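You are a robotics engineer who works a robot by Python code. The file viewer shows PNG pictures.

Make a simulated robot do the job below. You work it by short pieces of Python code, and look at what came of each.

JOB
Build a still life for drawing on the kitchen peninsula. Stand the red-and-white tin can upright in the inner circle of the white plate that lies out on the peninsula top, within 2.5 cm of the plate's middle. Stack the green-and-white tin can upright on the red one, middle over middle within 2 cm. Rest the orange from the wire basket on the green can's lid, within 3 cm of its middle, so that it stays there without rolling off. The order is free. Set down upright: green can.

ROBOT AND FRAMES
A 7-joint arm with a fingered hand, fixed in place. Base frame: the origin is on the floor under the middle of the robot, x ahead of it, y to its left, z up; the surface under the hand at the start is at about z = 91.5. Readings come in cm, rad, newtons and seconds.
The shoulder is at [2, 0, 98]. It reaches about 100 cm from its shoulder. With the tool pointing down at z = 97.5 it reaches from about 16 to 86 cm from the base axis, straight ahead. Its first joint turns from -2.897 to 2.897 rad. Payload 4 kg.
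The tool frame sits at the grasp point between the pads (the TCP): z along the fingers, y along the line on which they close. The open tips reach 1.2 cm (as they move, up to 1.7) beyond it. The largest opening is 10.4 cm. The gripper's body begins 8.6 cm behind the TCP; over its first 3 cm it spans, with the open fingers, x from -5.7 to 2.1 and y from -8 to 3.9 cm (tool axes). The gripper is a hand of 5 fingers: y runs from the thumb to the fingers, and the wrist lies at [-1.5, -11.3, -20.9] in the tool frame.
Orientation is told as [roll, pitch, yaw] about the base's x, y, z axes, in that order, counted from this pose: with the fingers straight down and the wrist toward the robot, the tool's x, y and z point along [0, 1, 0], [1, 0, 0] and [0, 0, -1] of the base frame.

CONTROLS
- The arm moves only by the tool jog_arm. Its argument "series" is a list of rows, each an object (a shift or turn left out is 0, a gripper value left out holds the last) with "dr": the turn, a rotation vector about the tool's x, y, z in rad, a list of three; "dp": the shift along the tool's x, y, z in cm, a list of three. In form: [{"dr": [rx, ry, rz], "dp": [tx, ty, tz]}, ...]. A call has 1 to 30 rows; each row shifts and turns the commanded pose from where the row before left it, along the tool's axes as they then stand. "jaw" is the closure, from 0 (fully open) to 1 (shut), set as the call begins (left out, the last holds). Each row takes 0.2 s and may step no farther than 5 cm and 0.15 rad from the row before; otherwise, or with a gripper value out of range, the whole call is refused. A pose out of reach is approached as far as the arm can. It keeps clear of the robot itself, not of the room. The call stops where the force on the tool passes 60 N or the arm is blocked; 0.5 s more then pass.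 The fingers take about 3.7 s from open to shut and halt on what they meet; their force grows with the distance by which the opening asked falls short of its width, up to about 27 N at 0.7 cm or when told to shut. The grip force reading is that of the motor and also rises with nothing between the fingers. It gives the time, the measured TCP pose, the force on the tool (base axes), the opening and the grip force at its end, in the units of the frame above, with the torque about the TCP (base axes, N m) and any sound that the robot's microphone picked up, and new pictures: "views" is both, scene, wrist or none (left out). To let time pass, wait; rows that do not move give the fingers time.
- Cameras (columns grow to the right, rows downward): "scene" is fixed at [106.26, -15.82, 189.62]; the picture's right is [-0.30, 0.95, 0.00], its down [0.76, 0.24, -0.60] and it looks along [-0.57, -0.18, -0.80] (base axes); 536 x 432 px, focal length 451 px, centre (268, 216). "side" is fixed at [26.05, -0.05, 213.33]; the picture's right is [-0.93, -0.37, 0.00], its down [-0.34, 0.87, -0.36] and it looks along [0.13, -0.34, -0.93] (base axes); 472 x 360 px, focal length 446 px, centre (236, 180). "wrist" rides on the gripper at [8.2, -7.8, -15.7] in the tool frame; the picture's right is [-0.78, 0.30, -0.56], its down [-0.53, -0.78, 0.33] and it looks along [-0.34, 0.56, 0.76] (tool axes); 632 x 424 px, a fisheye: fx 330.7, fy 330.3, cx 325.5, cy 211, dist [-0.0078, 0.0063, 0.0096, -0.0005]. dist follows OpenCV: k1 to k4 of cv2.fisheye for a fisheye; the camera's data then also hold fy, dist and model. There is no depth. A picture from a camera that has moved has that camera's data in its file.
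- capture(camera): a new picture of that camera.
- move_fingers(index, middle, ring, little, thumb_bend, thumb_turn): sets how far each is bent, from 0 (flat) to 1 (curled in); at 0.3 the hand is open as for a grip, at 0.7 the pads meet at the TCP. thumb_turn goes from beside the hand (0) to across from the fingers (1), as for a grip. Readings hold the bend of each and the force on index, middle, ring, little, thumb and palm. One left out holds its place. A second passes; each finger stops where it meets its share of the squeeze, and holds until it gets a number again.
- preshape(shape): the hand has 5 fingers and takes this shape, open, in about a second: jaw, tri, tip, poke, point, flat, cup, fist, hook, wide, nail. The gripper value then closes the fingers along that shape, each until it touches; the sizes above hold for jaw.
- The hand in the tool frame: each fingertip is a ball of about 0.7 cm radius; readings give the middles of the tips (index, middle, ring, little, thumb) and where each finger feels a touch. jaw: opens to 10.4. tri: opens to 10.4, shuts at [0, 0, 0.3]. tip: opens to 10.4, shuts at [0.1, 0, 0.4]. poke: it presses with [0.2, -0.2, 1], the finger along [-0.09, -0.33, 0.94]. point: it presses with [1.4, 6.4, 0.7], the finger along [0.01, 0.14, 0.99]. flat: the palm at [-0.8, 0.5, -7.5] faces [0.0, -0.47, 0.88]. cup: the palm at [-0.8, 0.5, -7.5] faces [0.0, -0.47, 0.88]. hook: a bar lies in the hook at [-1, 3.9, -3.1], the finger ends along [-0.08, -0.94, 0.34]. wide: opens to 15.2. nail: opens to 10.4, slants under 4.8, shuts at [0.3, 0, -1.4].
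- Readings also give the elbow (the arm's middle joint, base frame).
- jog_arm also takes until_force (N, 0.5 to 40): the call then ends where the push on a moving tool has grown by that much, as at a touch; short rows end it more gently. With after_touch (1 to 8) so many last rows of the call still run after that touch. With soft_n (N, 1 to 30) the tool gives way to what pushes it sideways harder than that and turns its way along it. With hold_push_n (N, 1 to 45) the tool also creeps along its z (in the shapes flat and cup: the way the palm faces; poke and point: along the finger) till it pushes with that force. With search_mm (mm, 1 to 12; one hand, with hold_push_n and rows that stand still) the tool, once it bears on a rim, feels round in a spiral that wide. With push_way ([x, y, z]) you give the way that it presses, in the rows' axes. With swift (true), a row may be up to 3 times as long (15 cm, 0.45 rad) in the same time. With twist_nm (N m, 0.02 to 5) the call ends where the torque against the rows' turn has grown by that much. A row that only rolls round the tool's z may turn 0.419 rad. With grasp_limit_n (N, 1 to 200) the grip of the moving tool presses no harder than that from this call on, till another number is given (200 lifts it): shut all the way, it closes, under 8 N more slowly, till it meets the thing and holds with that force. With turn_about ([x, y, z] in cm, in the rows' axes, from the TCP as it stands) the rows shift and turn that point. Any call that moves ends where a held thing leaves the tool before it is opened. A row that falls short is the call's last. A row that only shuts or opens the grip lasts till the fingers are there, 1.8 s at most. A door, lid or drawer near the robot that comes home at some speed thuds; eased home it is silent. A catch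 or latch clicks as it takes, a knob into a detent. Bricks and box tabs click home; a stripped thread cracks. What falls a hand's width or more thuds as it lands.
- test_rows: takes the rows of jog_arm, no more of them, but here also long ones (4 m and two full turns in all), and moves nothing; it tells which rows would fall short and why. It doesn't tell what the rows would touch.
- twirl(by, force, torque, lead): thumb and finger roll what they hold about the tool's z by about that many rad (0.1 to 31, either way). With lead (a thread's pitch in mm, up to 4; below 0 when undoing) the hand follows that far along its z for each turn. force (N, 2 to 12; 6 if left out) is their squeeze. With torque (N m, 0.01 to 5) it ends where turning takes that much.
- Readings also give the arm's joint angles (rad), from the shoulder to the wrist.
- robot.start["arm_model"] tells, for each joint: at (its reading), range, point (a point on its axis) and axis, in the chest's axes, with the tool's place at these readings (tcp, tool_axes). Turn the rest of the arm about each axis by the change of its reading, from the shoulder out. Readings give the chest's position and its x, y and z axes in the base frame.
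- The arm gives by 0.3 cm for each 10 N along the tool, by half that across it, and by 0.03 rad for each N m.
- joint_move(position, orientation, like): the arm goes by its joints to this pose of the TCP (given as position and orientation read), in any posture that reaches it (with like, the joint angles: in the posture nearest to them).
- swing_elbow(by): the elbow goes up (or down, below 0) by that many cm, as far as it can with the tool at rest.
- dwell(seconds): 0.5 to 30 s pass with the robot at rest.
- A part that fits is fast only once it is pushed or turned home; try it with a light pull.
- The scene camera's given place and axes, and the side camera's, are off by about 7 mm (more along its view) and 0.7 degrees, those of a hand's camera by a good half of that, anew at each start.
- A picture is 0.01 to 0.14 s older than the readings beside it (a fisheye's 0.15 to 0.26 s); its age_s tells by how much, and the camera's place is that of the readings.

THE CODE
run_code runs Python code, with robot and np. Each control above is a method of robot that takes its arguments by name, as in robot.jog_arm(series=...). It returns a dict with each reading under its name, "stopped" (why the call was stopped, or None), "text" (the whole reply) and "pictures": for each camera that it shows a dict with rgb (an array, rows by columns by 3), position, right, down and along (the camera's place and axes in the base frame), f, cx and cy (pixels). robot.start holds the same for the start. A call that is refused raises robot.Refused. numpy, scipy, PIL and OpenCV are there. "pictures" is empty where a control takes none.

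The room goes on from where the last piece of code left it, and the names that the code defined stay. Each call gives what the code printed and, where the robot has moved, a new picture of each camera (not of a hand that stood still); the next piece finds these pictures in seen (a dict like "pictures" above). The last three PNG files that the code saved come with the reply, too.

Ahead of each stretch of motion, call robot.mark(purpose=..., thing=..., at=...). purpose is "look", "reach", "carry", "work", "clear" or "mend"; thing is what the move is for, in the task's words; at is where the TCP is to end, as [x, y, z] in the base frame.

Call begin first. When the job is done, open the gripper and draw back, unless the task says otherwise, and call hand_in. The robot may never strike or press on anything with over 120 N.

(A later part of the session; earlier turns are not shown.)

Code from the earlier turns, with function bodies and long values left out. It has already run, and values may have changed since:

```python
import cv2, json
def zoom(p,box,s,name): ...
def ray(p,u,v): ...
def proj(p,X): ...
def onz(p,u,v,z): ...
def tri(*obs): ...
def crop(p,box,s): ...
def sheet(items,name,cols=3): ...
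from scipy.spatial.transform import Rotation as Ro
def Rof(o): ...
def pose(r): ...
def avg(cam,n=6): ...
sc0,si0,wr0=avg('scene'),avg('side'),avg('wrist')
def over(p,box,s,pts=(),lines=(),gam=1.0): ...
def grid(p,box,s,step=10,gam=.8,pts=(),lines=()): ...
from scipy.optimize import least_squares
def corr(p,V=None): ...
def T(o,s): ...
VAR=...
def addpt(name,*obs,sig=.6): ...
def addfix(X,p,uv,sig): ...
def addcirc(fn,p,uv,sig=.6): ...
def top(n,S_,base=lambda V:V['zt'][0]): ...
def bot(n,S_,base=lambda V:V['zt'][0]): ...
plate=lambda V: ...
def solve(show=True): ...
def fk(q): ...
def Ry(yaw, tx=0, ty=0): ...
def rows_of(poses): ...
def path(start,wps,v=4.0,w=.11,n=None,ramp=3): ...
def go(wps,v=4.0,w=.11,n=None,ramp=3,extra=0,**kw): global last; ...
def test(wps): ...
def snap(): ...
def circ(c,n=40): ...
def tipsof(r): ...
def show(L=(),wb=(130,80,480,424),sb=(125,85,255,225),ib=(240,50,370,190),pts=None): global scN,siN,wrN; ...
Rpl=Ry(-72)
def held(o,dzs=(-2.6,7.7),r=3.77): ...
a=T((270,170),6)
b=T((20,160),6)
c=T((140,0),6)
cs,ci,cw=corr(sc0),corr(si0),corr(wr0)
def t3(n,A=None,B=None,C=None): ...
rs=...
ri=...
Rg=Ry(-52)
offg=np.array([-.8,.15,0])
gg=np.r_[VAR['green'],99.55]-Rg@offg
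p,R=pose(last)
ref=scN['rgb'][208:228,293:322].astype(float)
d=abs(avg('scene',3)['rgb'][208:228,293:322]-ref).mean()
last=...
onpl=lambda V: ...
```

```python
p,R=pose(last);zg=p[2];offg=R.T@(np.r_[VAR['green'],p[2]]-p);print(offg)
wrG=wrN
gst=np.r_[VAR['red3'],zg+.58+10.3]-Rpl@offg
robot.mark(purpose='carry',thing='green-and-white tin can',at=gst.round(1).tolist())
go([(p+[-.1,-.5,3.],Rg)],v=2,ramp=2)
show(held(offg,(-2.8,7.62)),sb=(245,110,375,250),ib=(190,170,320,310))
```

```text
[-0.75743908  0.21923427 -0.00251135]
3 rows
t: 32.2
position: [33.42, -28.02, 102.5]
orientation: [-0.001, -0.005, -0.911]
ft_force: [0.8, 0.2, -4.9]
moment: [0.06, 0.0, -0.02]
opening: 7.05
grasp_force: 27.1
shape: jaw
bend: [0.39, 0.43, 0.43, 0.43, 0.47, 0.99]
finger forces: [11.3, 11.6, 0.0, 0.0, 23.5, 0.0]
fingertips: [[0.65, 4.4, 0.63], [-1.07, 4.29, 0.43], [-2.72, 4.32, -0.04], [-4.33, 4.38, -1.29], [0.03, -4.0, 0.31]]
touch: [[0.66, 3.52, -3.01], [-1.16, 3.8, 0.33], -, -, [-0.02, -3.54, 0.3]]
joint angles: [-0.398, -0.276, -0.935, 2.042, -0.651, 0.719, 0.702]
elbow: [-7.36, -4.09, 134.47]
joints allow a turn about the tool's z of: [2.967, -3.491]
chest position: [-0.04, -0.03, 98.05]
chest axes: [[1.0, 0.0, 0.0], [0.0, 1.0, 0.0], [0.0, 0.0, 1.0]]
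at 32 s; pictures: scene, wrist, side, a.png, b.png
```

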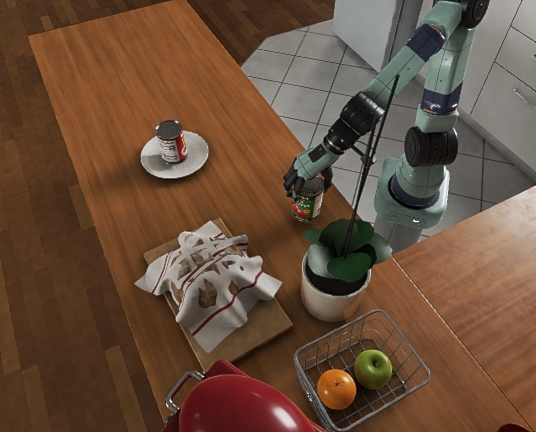

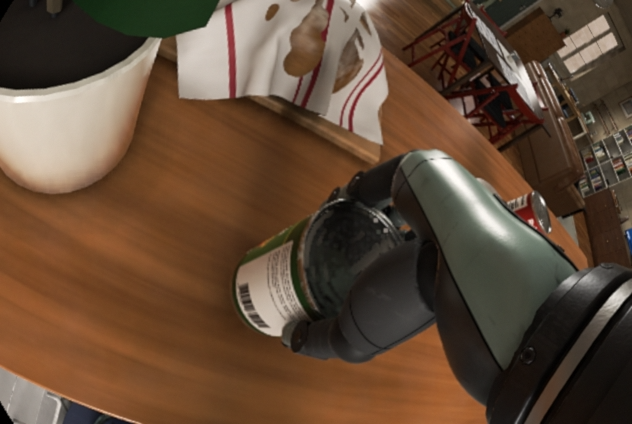

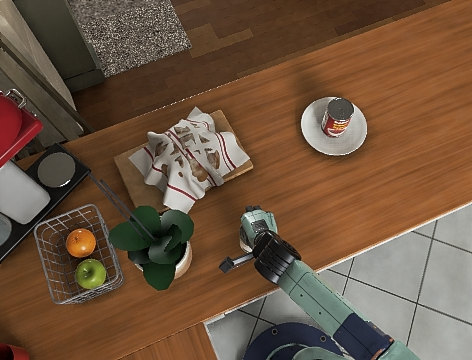

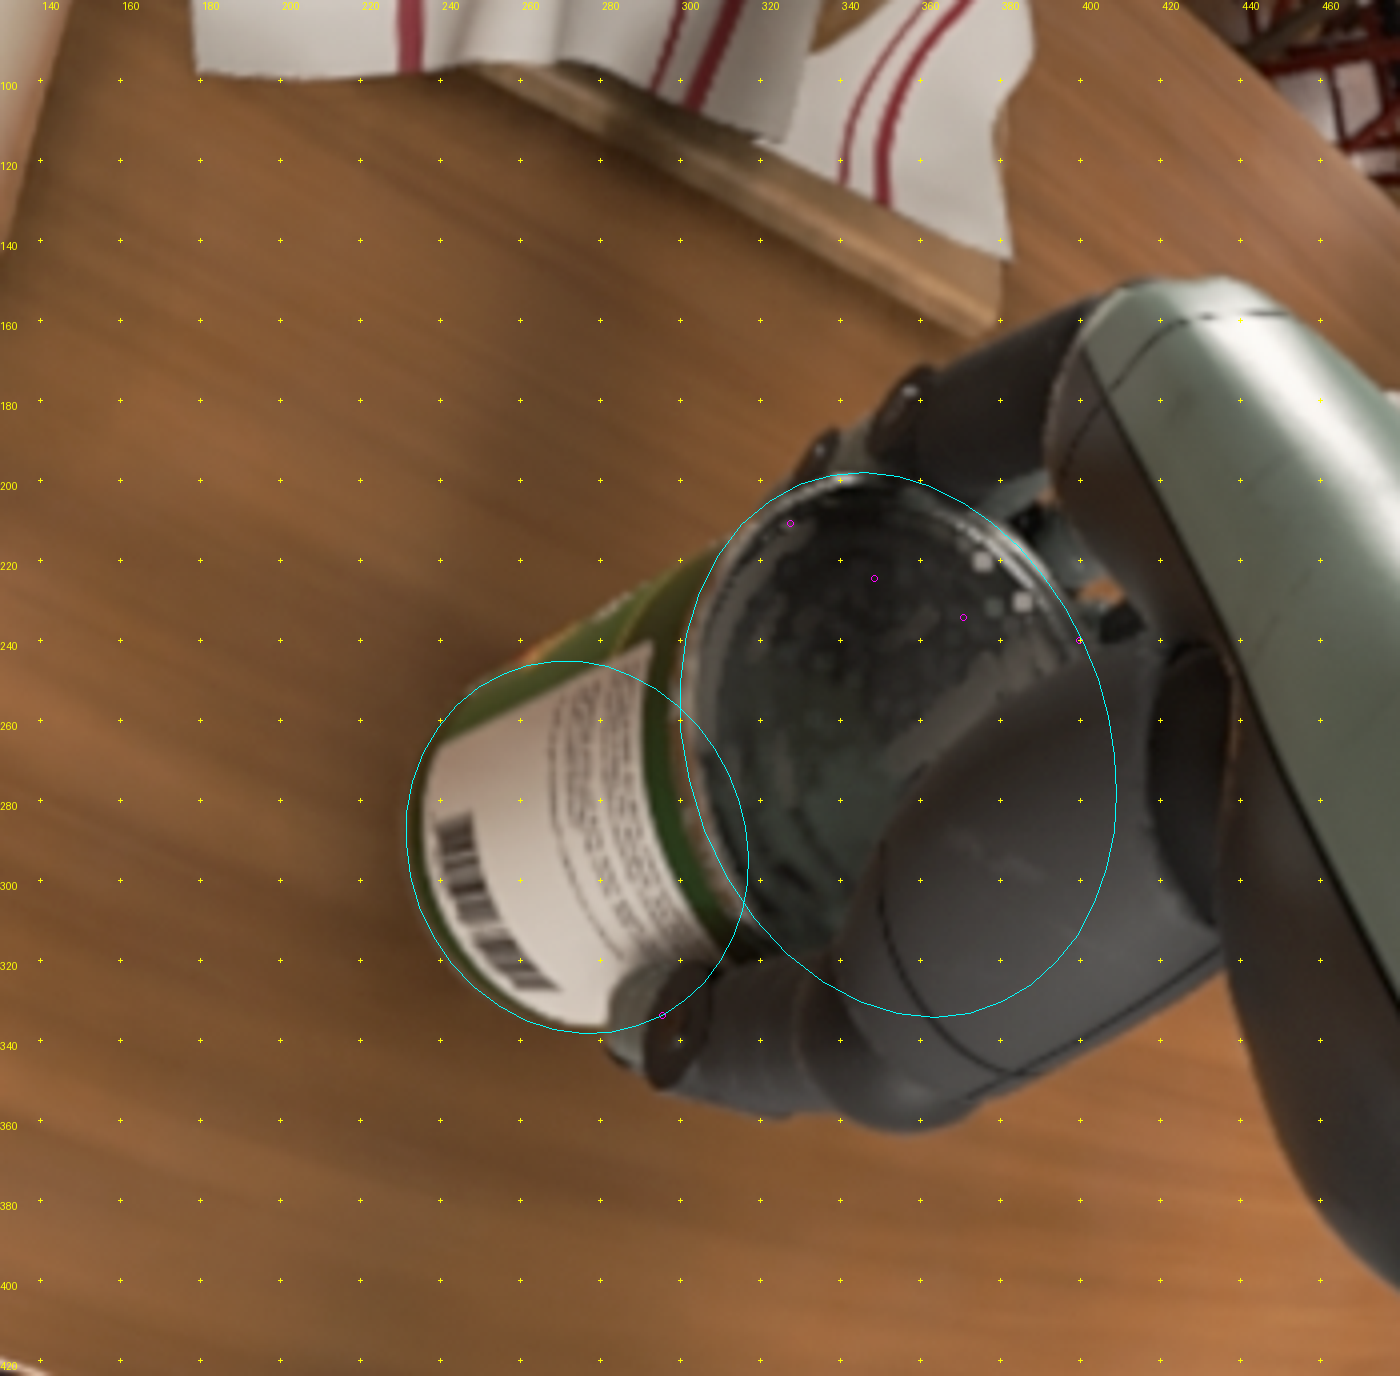

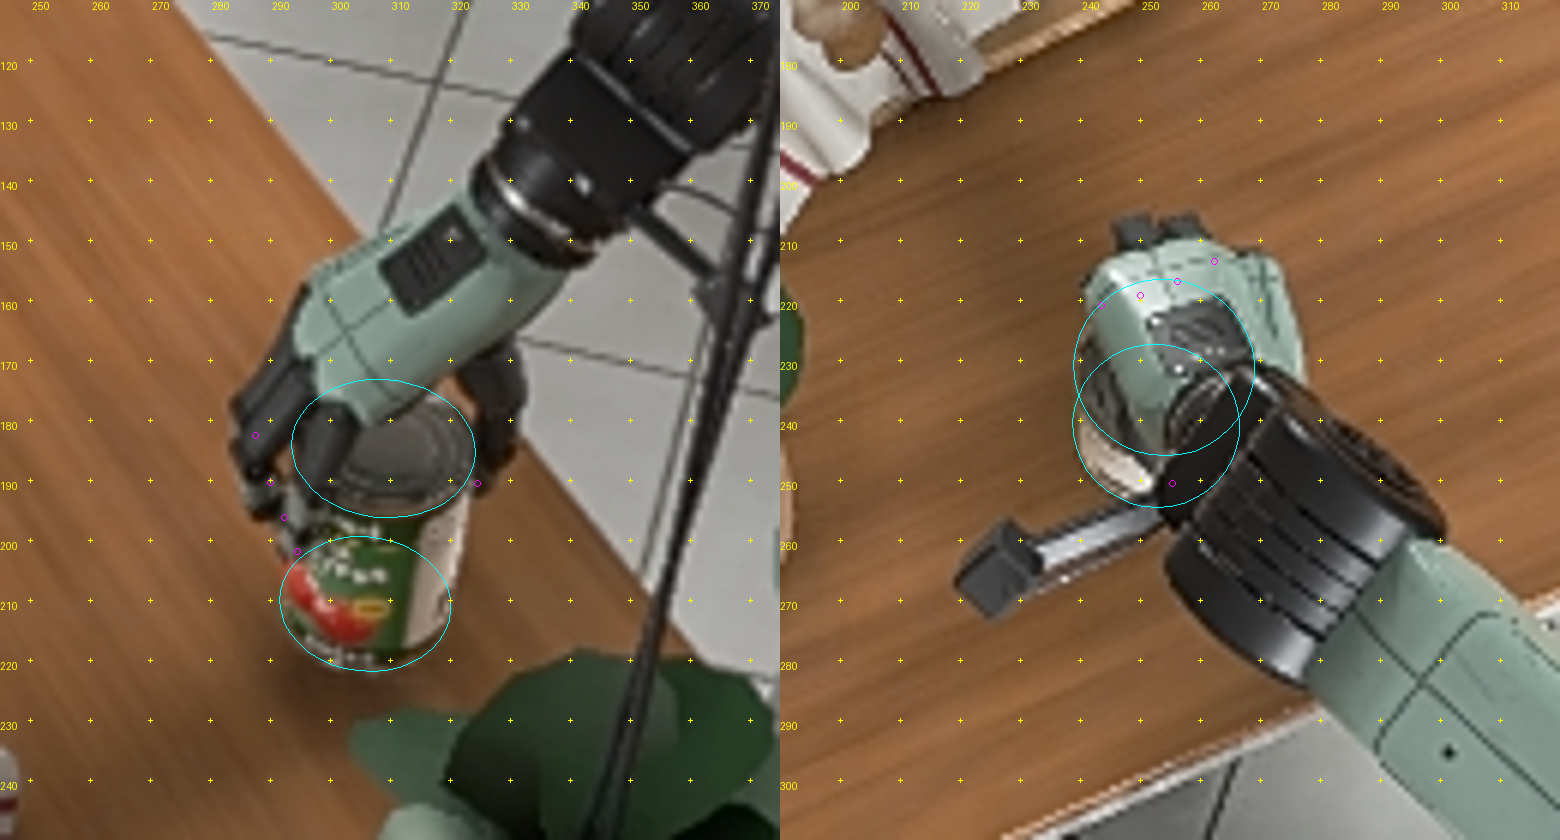

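```python
offg=np.array([-.78,.27,0]);gst=np.r_[VAR['red3'],zg+.58+10.3]-Rpl@offg
p,R=pose(last);m=lambda f,z:np.r_[p[:2]*(1-f)+gst[:2]*f,z]
go([(m(.25,109),Ry(-57)),(m(.6,113.8),Ry(-64)),(m(.95,113.3),Ry(-71.5)),(gst+[0,0,1.6],Rpl)],v=3.4,ramp=4)
show(held(offg,(-2.8,7.62))+[circ(top('red3','redS',onpl)(VAR)),circ(bot('red3','redS',onpl)(VAR))],sb=(115,50,245,190))
```

```text
18 rows
t: 37.0
position: [23.26, -71.16, 111.9]
orientation: [0.002, -0.006, -1.255]
ft_force: [0.1, 0.2, -4.6]
moment: [0.01, -0.02, -0.02]
opening: 6.77
grasp_force: 27.0
shape: jaw
bend: [0.39, 0.41, 0.43, 0.43, 0.49, 0.99]
finger forces: [7.7, 13.1, 0.0, 0.0, 20.9, 0.0]
fingertips: [[0.77, 4.41, 0.58], [-1.2, 4.36, 0.52], [-2.72, 4.32, -0.04], [-4.33, 4.38, -1.29], [0.11, -3.9, 0.3]]
touch: [[0.53, 3.65, -2.33], [-1.19, 3.98, 0.53], -, -, [0.08, -3.29, 0.34]]
joint angles: [-1.506, -0.867, -2.103, 0.663, -0.881, 1.206, 0.211]
elbow: [0.13, -29.02, 122.72]
joints allow a turn about the tool's z of: [1.047, -0.698]
chest position: [-0.04, -0.04, 98.05]
chest axes: [[1.0, 0.0, 0.0], [0.0, 1.0, 0.0001], [0.0, -0.0001, 1.0]]
at 37 s; pictures: scene, wrist, side, a.png, b.png
```

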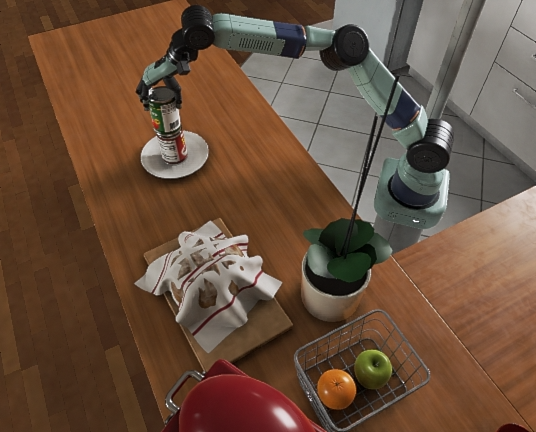

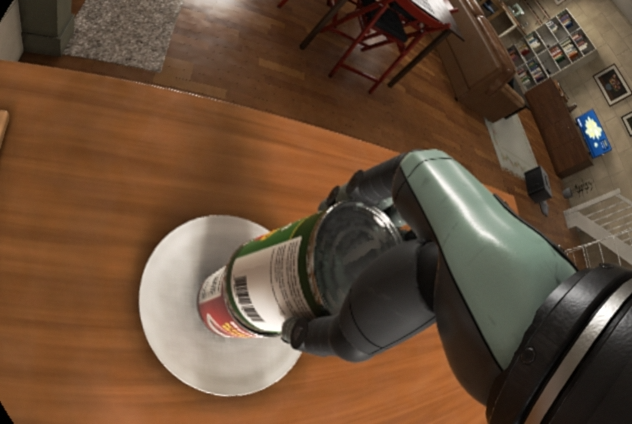

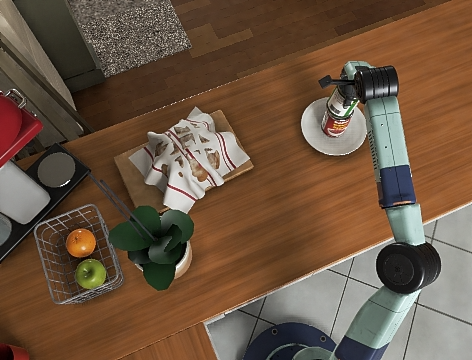

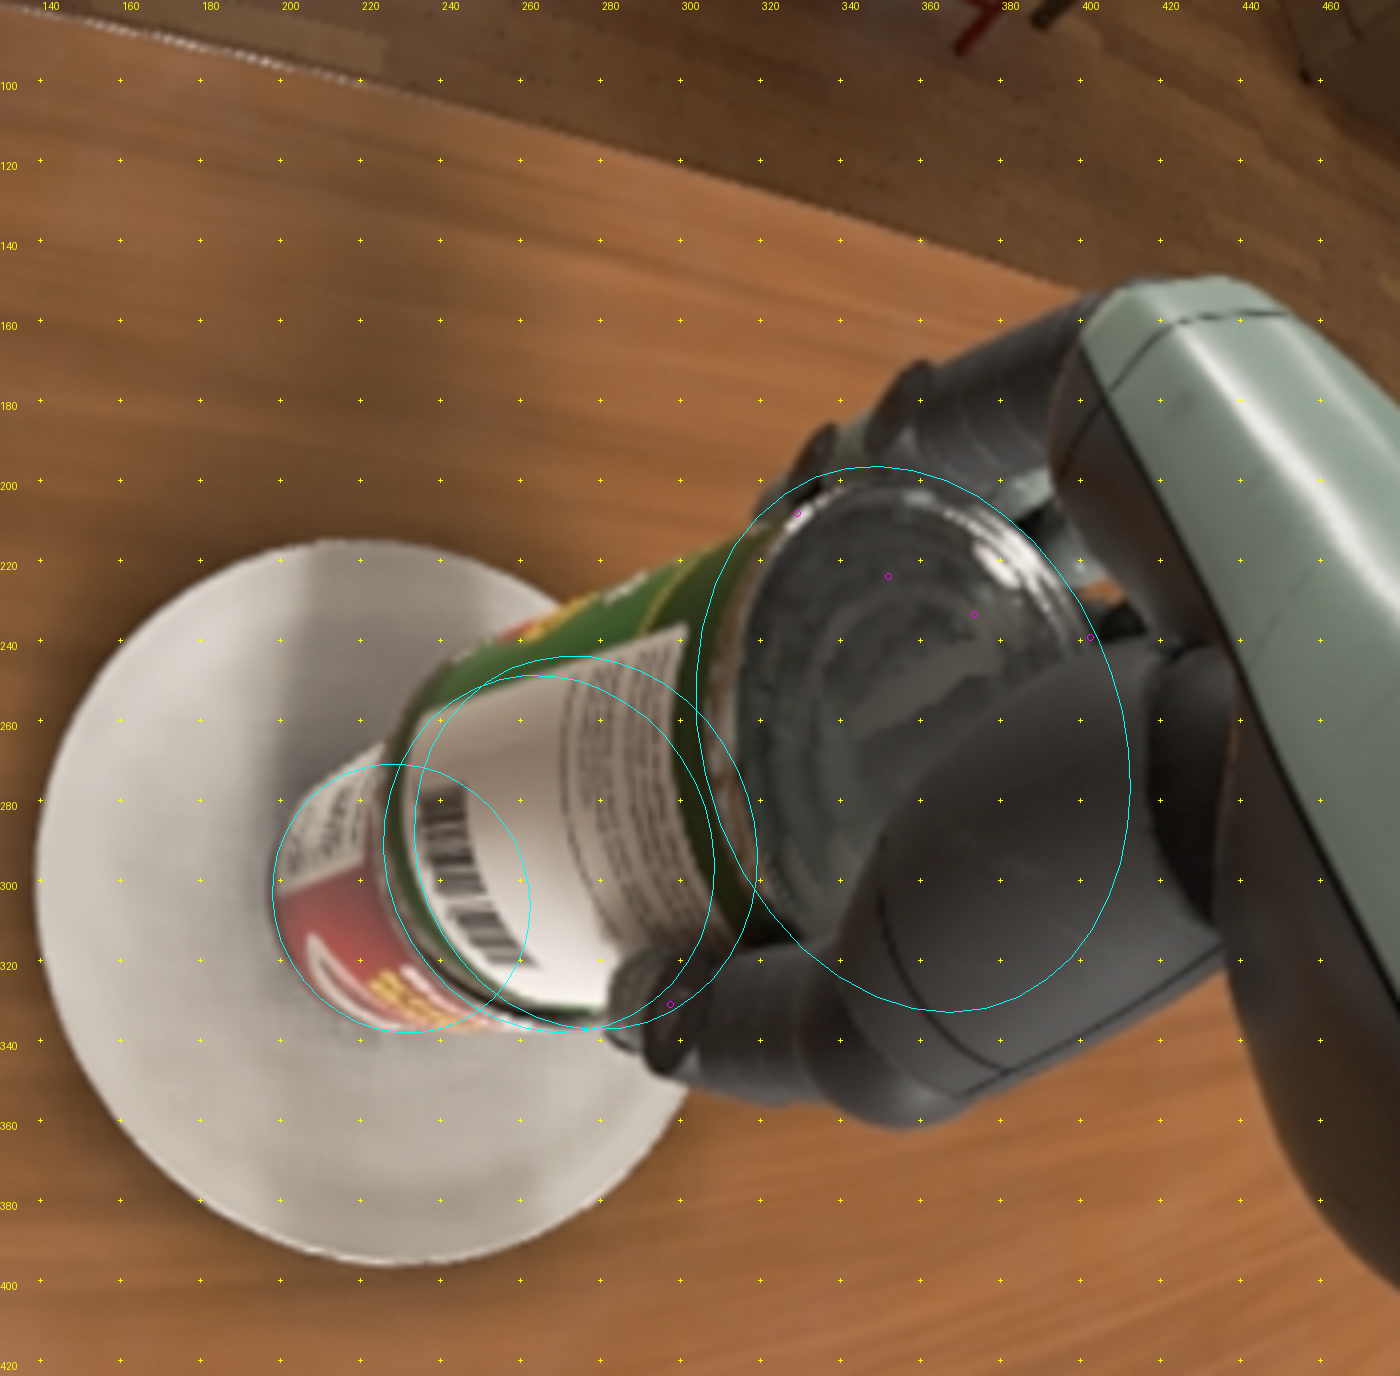

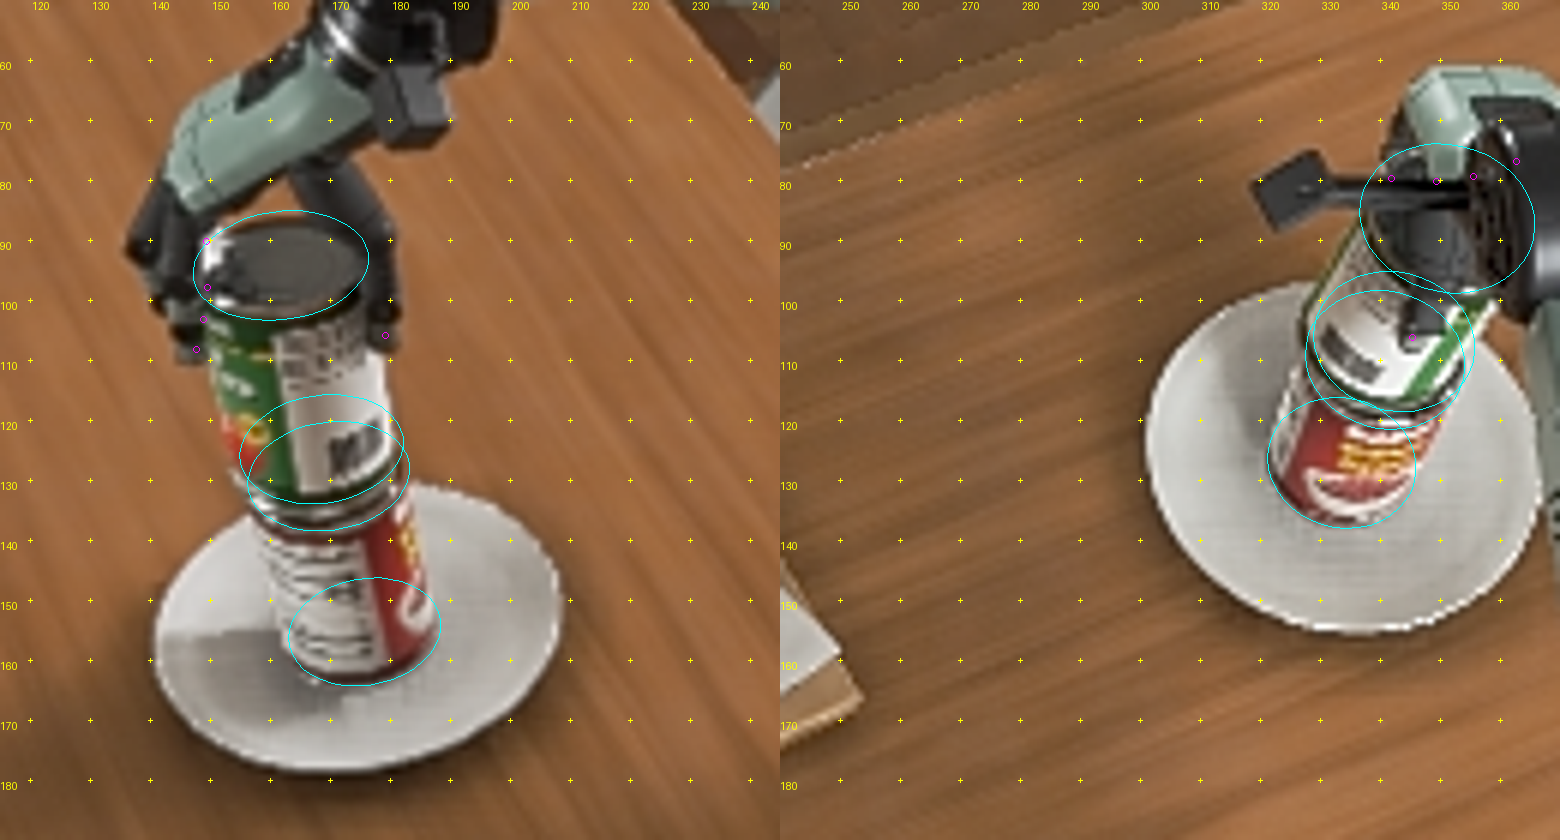

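```python
W=T((130,80),4);cG=corr(wrG);cN=corr(wrN)
f0=W((652,640),(473,817),(560,996),(443,750),(435,830));f1=W((687,622),(465,783),(540,967),(424,715),(420,793))
C0=np.r_[VAR['green'],VAR['zt']];H=VAR['greenS'][1]
def hit(q,uv,C,r=3.7):
    o,d=ray(q,*uv);e=(o-C)[:2];A=d[:2]@d[:2];B=e@d[:2];t=(-B-np.sqrt(B*B-A*(e@e-r*r)))/A;return o+t*d-C
FE=np.array([hit(cG,u,C0) for u in f0]);print(FE)
th=np.linspace(0,2*np.pi,1440)
def cres(q,uv,C,R,h,r=3.77):
    X=proj(q,C+np.c_[r*np.cos(th),r*np.sin(th),np.full(len(th),h)]@R.T)
    i=np.linalg.norm(X[None]-uv[:,None],axis=2).argmin(1);t=X[(i+2)%1440]-X[i-2];t/=np.linalg.norm(t,axis=1)[:,None];e=uv-X[i];return e[:,0]*t[:,1]-e[:,1]*t[:,0]
tp=W((710,700),(722,620),(760,540),(800,503),(850,482),(1000,525),(1050,580),(1078,640),(725,830),(765,905));bt=W((385,810),(400,740),(440,670),(395,890),(440,965),(520,1015),(580,1022))
p,R=pose(last)
A6=T((115,50),6);B6=T((240-130,50),6)
def rs_(x):
    Rc=Ro.from_rotvec(x[3:]).as_matrix();C=x[:3]
    return np.r_[(proj(cN,C+FE@Rc.T)-f1).ravel(),cres(cN,tp,C,Rc,H),cres(cN,bt,C,Rc,0),cres(corr(scN),A6((200,272),(240,232),(290,224),(345,232),(368,260),(335,296),(270,309),(220,298)),C,Rc,H),cres(corr(scN),A6((260,500),(310,512),(365,495)),C,Rc,0),cres(corr(siN),B6((1300,335),(1330,392),(1390,411),(1440,395)),C,Rc,0)]
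s=least_squares(rs_,np.r_[22.7,-71.6,104.3,0,0,-.35],diff_step=1e-4);Cb=s.x[:3];Rc=Ro.from_rotvec(s.x[3:]).as_matrix()
print(s.fun.round(1),Cb,Rc[:,2],np.degrees(np.arccos(Rc[2,2])),R.T@Rc[:,2],R.T@(Cb-p))
Lg=[Cb+np.c_[3.77*np.cos(th[::20]),3.77*np.sin(th[::20]),np.full(72,h)]@Rc.T for h in (0,H)]
w2=avg('wrist',2);print(abs(w2['rgb'][200:340,220:400].astype(float)-wrN['rgb'][200:340,220:400]).mean())
sheet([grid(corr(scN),(135,75,205,170),9,lines=Lg),grid(corr(siN),(305,55,375,150),9,lines=Lg)],'b.png')
```

```text
[[ 2.86121339  2.345945    8.69416517]
 [ 1.61722906  3.32784768  2.82004959]
 [-1.77396916  3.24700376  2.57974167]
 [ 2.9226709   2.26891931  0.27340248]
 [ 1.64451597  3.31444825  0.85444087]]
[-5.  -1.  -2.5  0.1 -4.3  1.   0.2  0.4 -2.3  0.4 -1.  -1.  -1.1 -0.7
 -0.2 -0.   0.   1.3 -1.8 -0.4 -1.1 -1.1 -3.  -1.7 -1.6 -1.3 -1.3  0.7
  0.7  1.1  0.8  0.5  0.8  1.   1.  -0.1 -0.2  0.6 -0.3 -0.2  0.4  0.1] [ 23.18411566 -71.54135032 104.07836356] [-0.08018707 -0.01313408  0.9966933 ] 4.660740332266516 [-0.0783072  -0.00643904 -0.99690848] [-0.20621579  0.291989    7.82313241]
3.811468253968254
at 37 s; pictures: b.png
```

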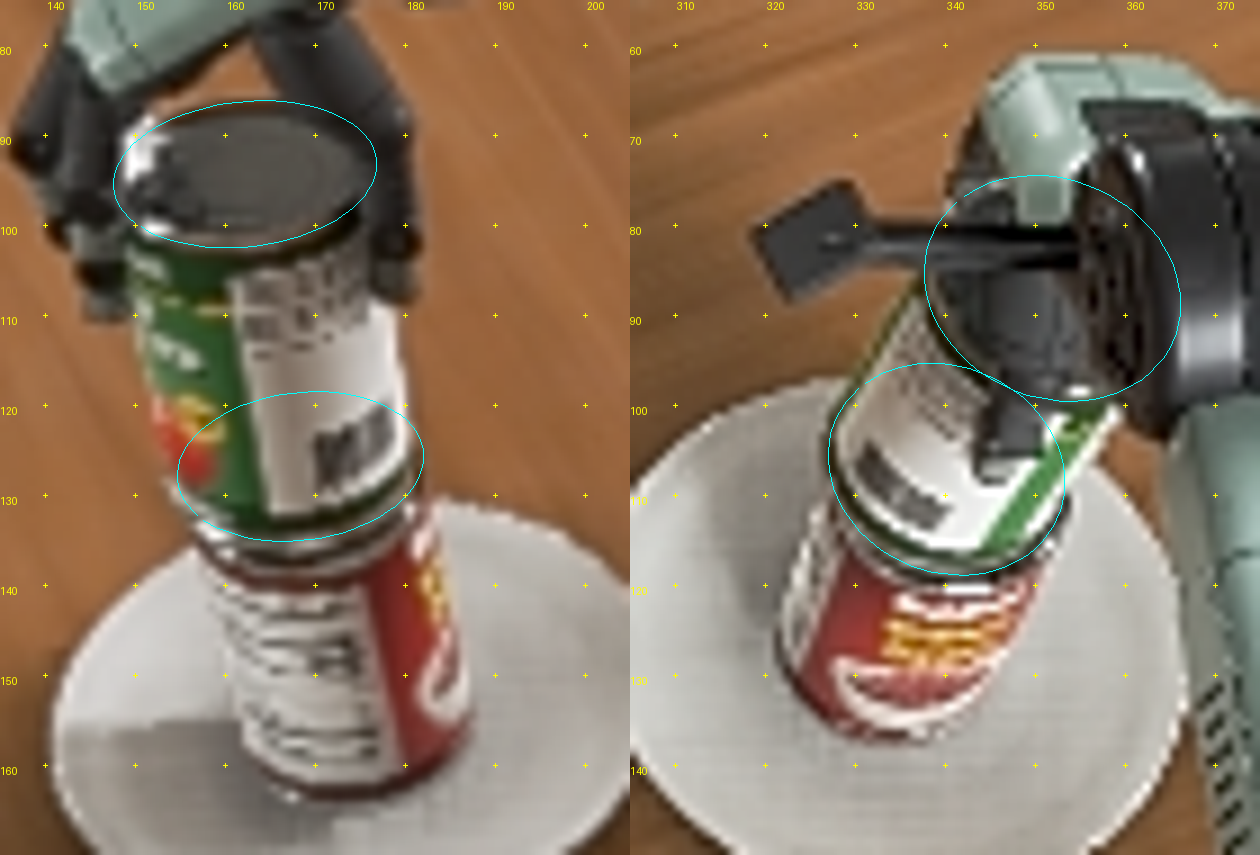

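```python
def gn(f,x,steps,it=15):
    x=np.array(x,float)
    for k in range(it):
        J=np.array([(f(x+e)-f(x-e))/(2*e.sum()) for e in np.diag(steps)]).T
        x-=np.linalg.lstsq(J,f(x),rcond=None)[0]
    return x,f(x),np.sqrt(np.diag(np.linalg.inv(J.T@J)))
x,r,sd=gn(rs_,s.x,[.03]*3+[.004]*3);Cb=x[:3];Rc=Ro.from_rotvec(x[3:]).as_matrix()
print(r.round(1),sd,Cb,Rc[:,2],np.degrees(np.arccos(Rc[2,2])),R.T@Rc[:,2],R.T@(Cb-p))
Lg=[Cb+np.c_[3.77*np.cos(th[::20]),3.77*np.sin(th[::20]),np.full(72,h)]@Rc.T for h in (0,H)]
sheet([grid(corr(scN),(135,75,205,170),9,lines=Lg),grid(corr(siN),(305,55,375,150),9,lines=Lg)],'b.png')
w2=avg('wrist',4);w2['cam']='wrist'
sheet([grid(cN,(190,170,420,370),4,20,lines=Lg),grid(corr(w2),(190,170,420,370),4,20,lines=Lg)],'a.png')
```

```text
[-5.  -1.  -2.5  0.1 -4.3  1.   0.2  0.4 -2.3  0.4 -1.  -1.  -1.1 -0.7
 -0.2 -0.   0.   1.3 -1.8 -0.4 -1.1 -1.1 -3.  -1.7 -1.6 -1.3 -1.3  0.7
  0.7  1.1  0.8  0.5  0.8  1.   1.  -0.1 -0.2  0.6 -0.3 -0.2  0.4  0.1] [0.03700145 0.0441194  0.07295582 0.00466041 0.00423575 0.01115714] [ 23.18416421 -71.54141345 104.07831835] [-0.08019368 -0.01313175  0.9966928 ] 4.661093867627806 [-0.07831277 -0.00644331 -0.99690802] [-0.20618934  0.29206382  7.82317812]
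at 37 s; pictures: b.png, a.png
```

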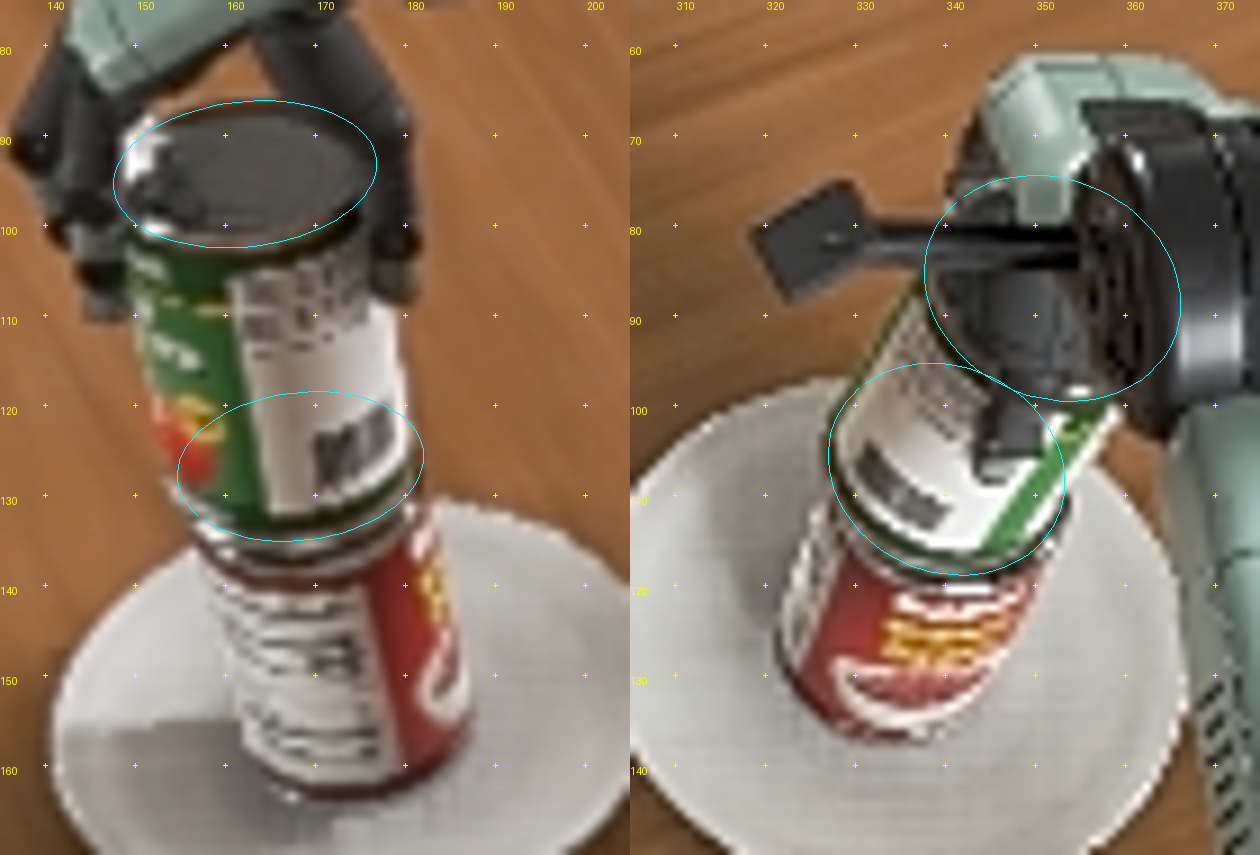

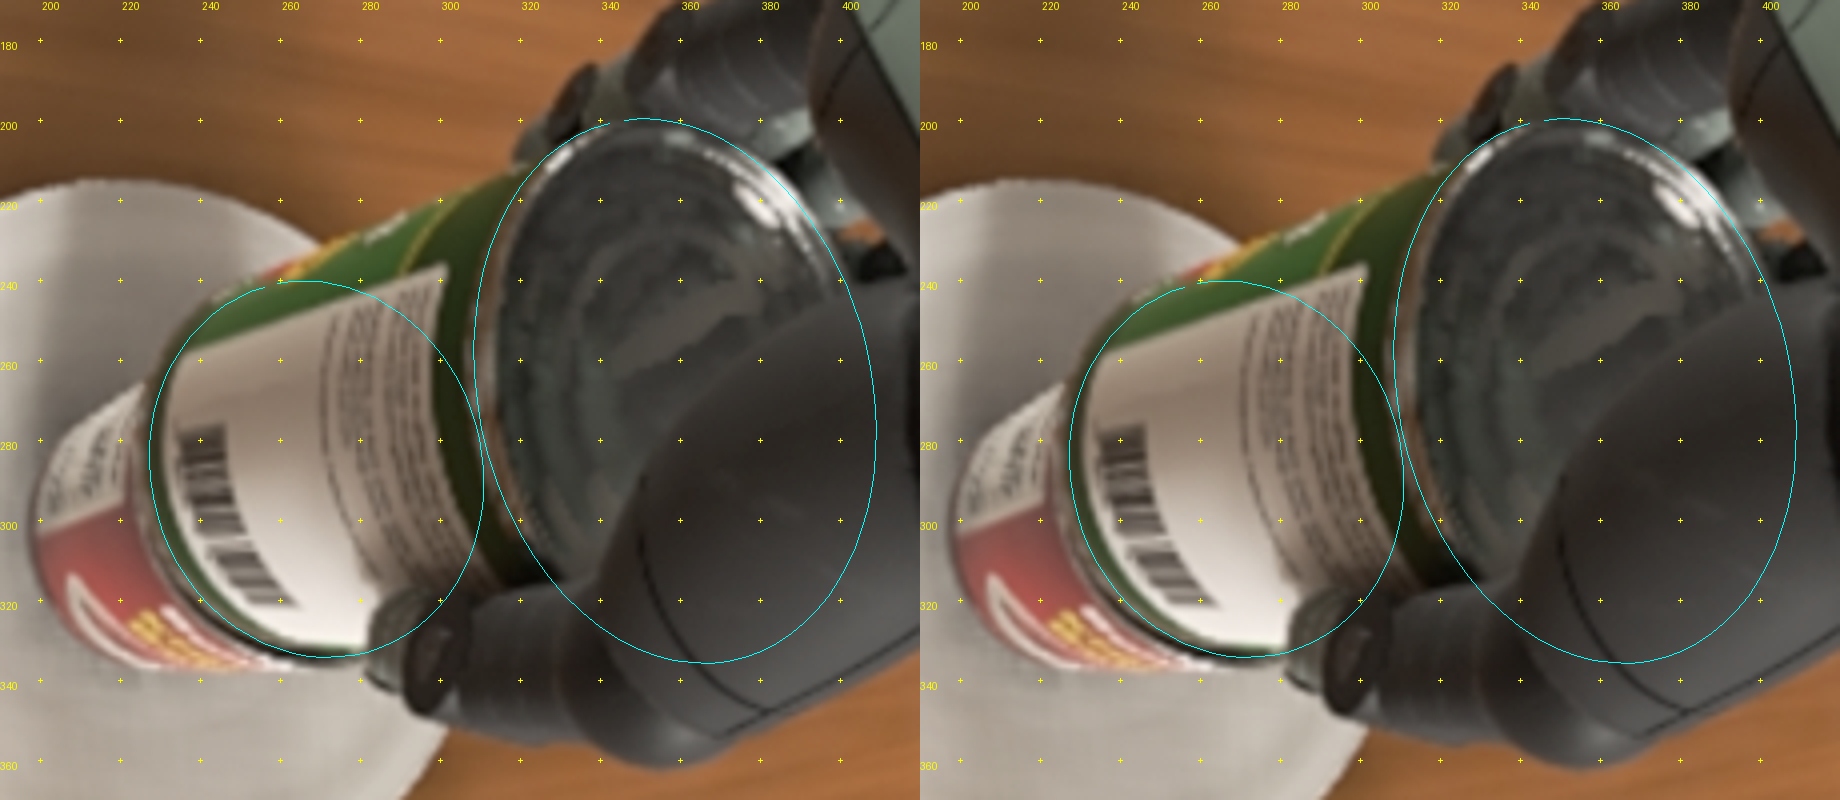

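```python
def rs2(x):
    global FE,H
    FE=np.array([hit(cG,u+x[6:8],C0) for u in f0]);H=x[8]
    return np.r_[rs_(x[:6]),(x[6:8]-[3,1])/1.,(x[8]-10.44)/.15]
x,r,sd=gn(rs2,np.r_[s.x,3,1,10.44],[.03]*3+[.004]*3+[.3,.3,.03]);Cb=x[:3];Rc=Ro.from_rotvec(x[3:6]).as_matrix()
print(r.round(1),x,Rc[:,2],np.degrees(np.arccos(Rc[2,2])),R.T@Rc[:,2],R.T@(Cb-p))
ax=np.cross(Rc[:,2],[0,0,1]);Rfix=Ro.from_rotvec(ax).as_matrix()@R
bt_tool=R.T@(Cb-p);ztop=VAR['zt'][0]+.58+VAR['redS'][1]
gst=np.r_[22.72,-71.6,ztop]-Rfix@bt_tool;print(gst,ztop)
print(robot.test_rows(series=rows_of([pose(last),(gst+[0,0,.8],Rfix),(gst,Rfix),(gst+[0,0,5.5],Rfix)]))['text'])
```

```text
[-1.  -1.1 -0.1  0.4 -0.7  1.5  1.8 -0.  -0.3  0.6 -0.3 -0.3 -0.4 -0.
  0.3 -0.4 -0.7  0.4 -1.   0.6  0.8  1.  -1.  -0.  -0.4 -0.8 -1.3  0.5
  0.5  1.   0.8  0.8  0.8  0.9  0.8 -0.4 -0.5  0.3  0.2 -0.   0.2 -0.4
  0.2 -1.7 -1.3] [ 2.33619511e+01 -7.13628231e+01  1.04354025e+02  3.87987112e-02
 -8.77046701e-02 -4.03175600e-01  3.17281850e+00 -6.72437945e-01
  1.02499146e+01] [-0.09292567 -0.02026902  0.99546672] 5.457681498055633 [-0.09263425 -0.00362061 -0.99569362] [0.01882362 0.17917707 7.54723869]
[ 23.31845595 -71.24440356 110.23034545] 102.7131204165642
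every row is in reach
fingertips at the last pose, as now bent (base frame): [[25.4, -75.1, 115.1], [23.7, -75.6, 115.4], [22.2, -76.0, 116.0], [20.9, -76.6, 117.5], [22.4, -67.4, 115.5]]
at 37 s; pictures: scene, wrist, side
```

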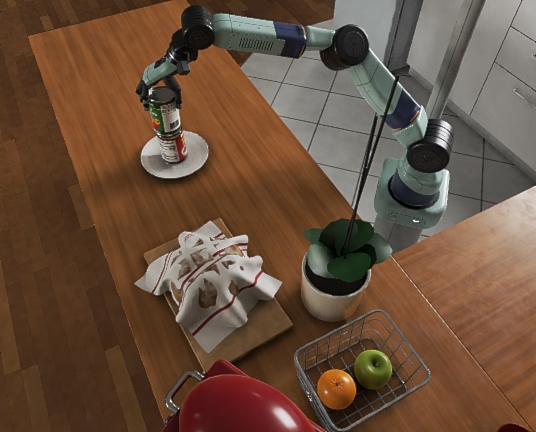

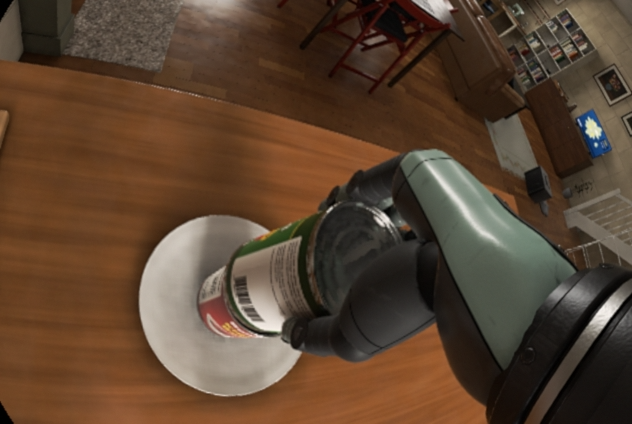

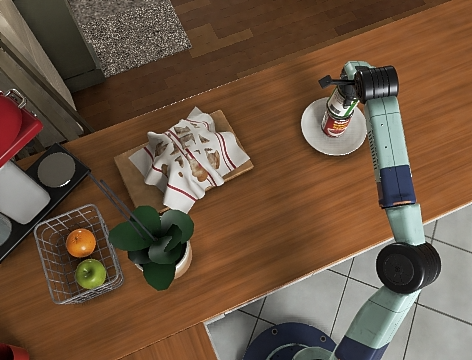

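```python
gst=gst+[.05,0,0]
robot.mark(purpose='carry',thing='green-and-white tin can',at=gst.round(1).tolist())
ps=path(pose(last),[(gst+[0,0,.9],Rfix)],n=3,ramp=1)
ps+=path(ps[-1],[(gst+[0,0,-.7],Rfix)],n=8,ramp=1)[1:]
last=robot.jog_arm(series=rows_of(ps),until_force=4.0);print(last['text'])
onred=lambda V:ztop
show([circ(top('red3','greenS',onred)(VAR)),circ(top('red3','redS',onpl)(VAR)),circ(bot('red3','redS',onpl)(VAR))],sb=(115,50,245,190))
```

```text
t: 38.7
position: [23.5, -71.03, 111.31]
orientation: [-0.095, 0.006, -1.255]
ft_force: [0.5, -0.1, -2.8]
moment: [0.02, 0.02, 0.01]
opening: 6.88
grasp_force: 27.3
shape: jaw
bend: [0.38, 0.41, 0.43, 0.43, 0.49, 1.0]
finger forces: [10.3, 12.6, 0.0, 0.0, 21.2, 0.1]
fingertips: [[0.67, 4.47, 0.57], [-1.08, 4.44, 0.48], [-2.72, 4.32, -0.04], [-4.33, 4.38, -1.29], [-0.04, -3.81, 0.32]]
touch: [[0.52, 3.55, -2.46], [-1.03, 4.0, 0.49], -, -, [0.05, -3.34, 0.33]]
joint angles: [-1.548, -0.862, -2.147, 0.672, -0.944, 1.22, 0.211]
elbow: [1.63, -28.83, 122.61]
joints allow a turn about the tool's z of: [1.047, -0.698]
chest position: [-0.04, -0.03, 98.05]
chest axes: [[1.0, 0.0, 0.0], [0.0, 1.0, 0.0], [0.0, 0.0, 1.0]]
stopped in row 6: the force on the tool changed by as much as was asked; the commanded pose now lies on the row's line, as far along as the tool got
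at 39 s; pictures: scene, wrist, side, a.png, b.png
```

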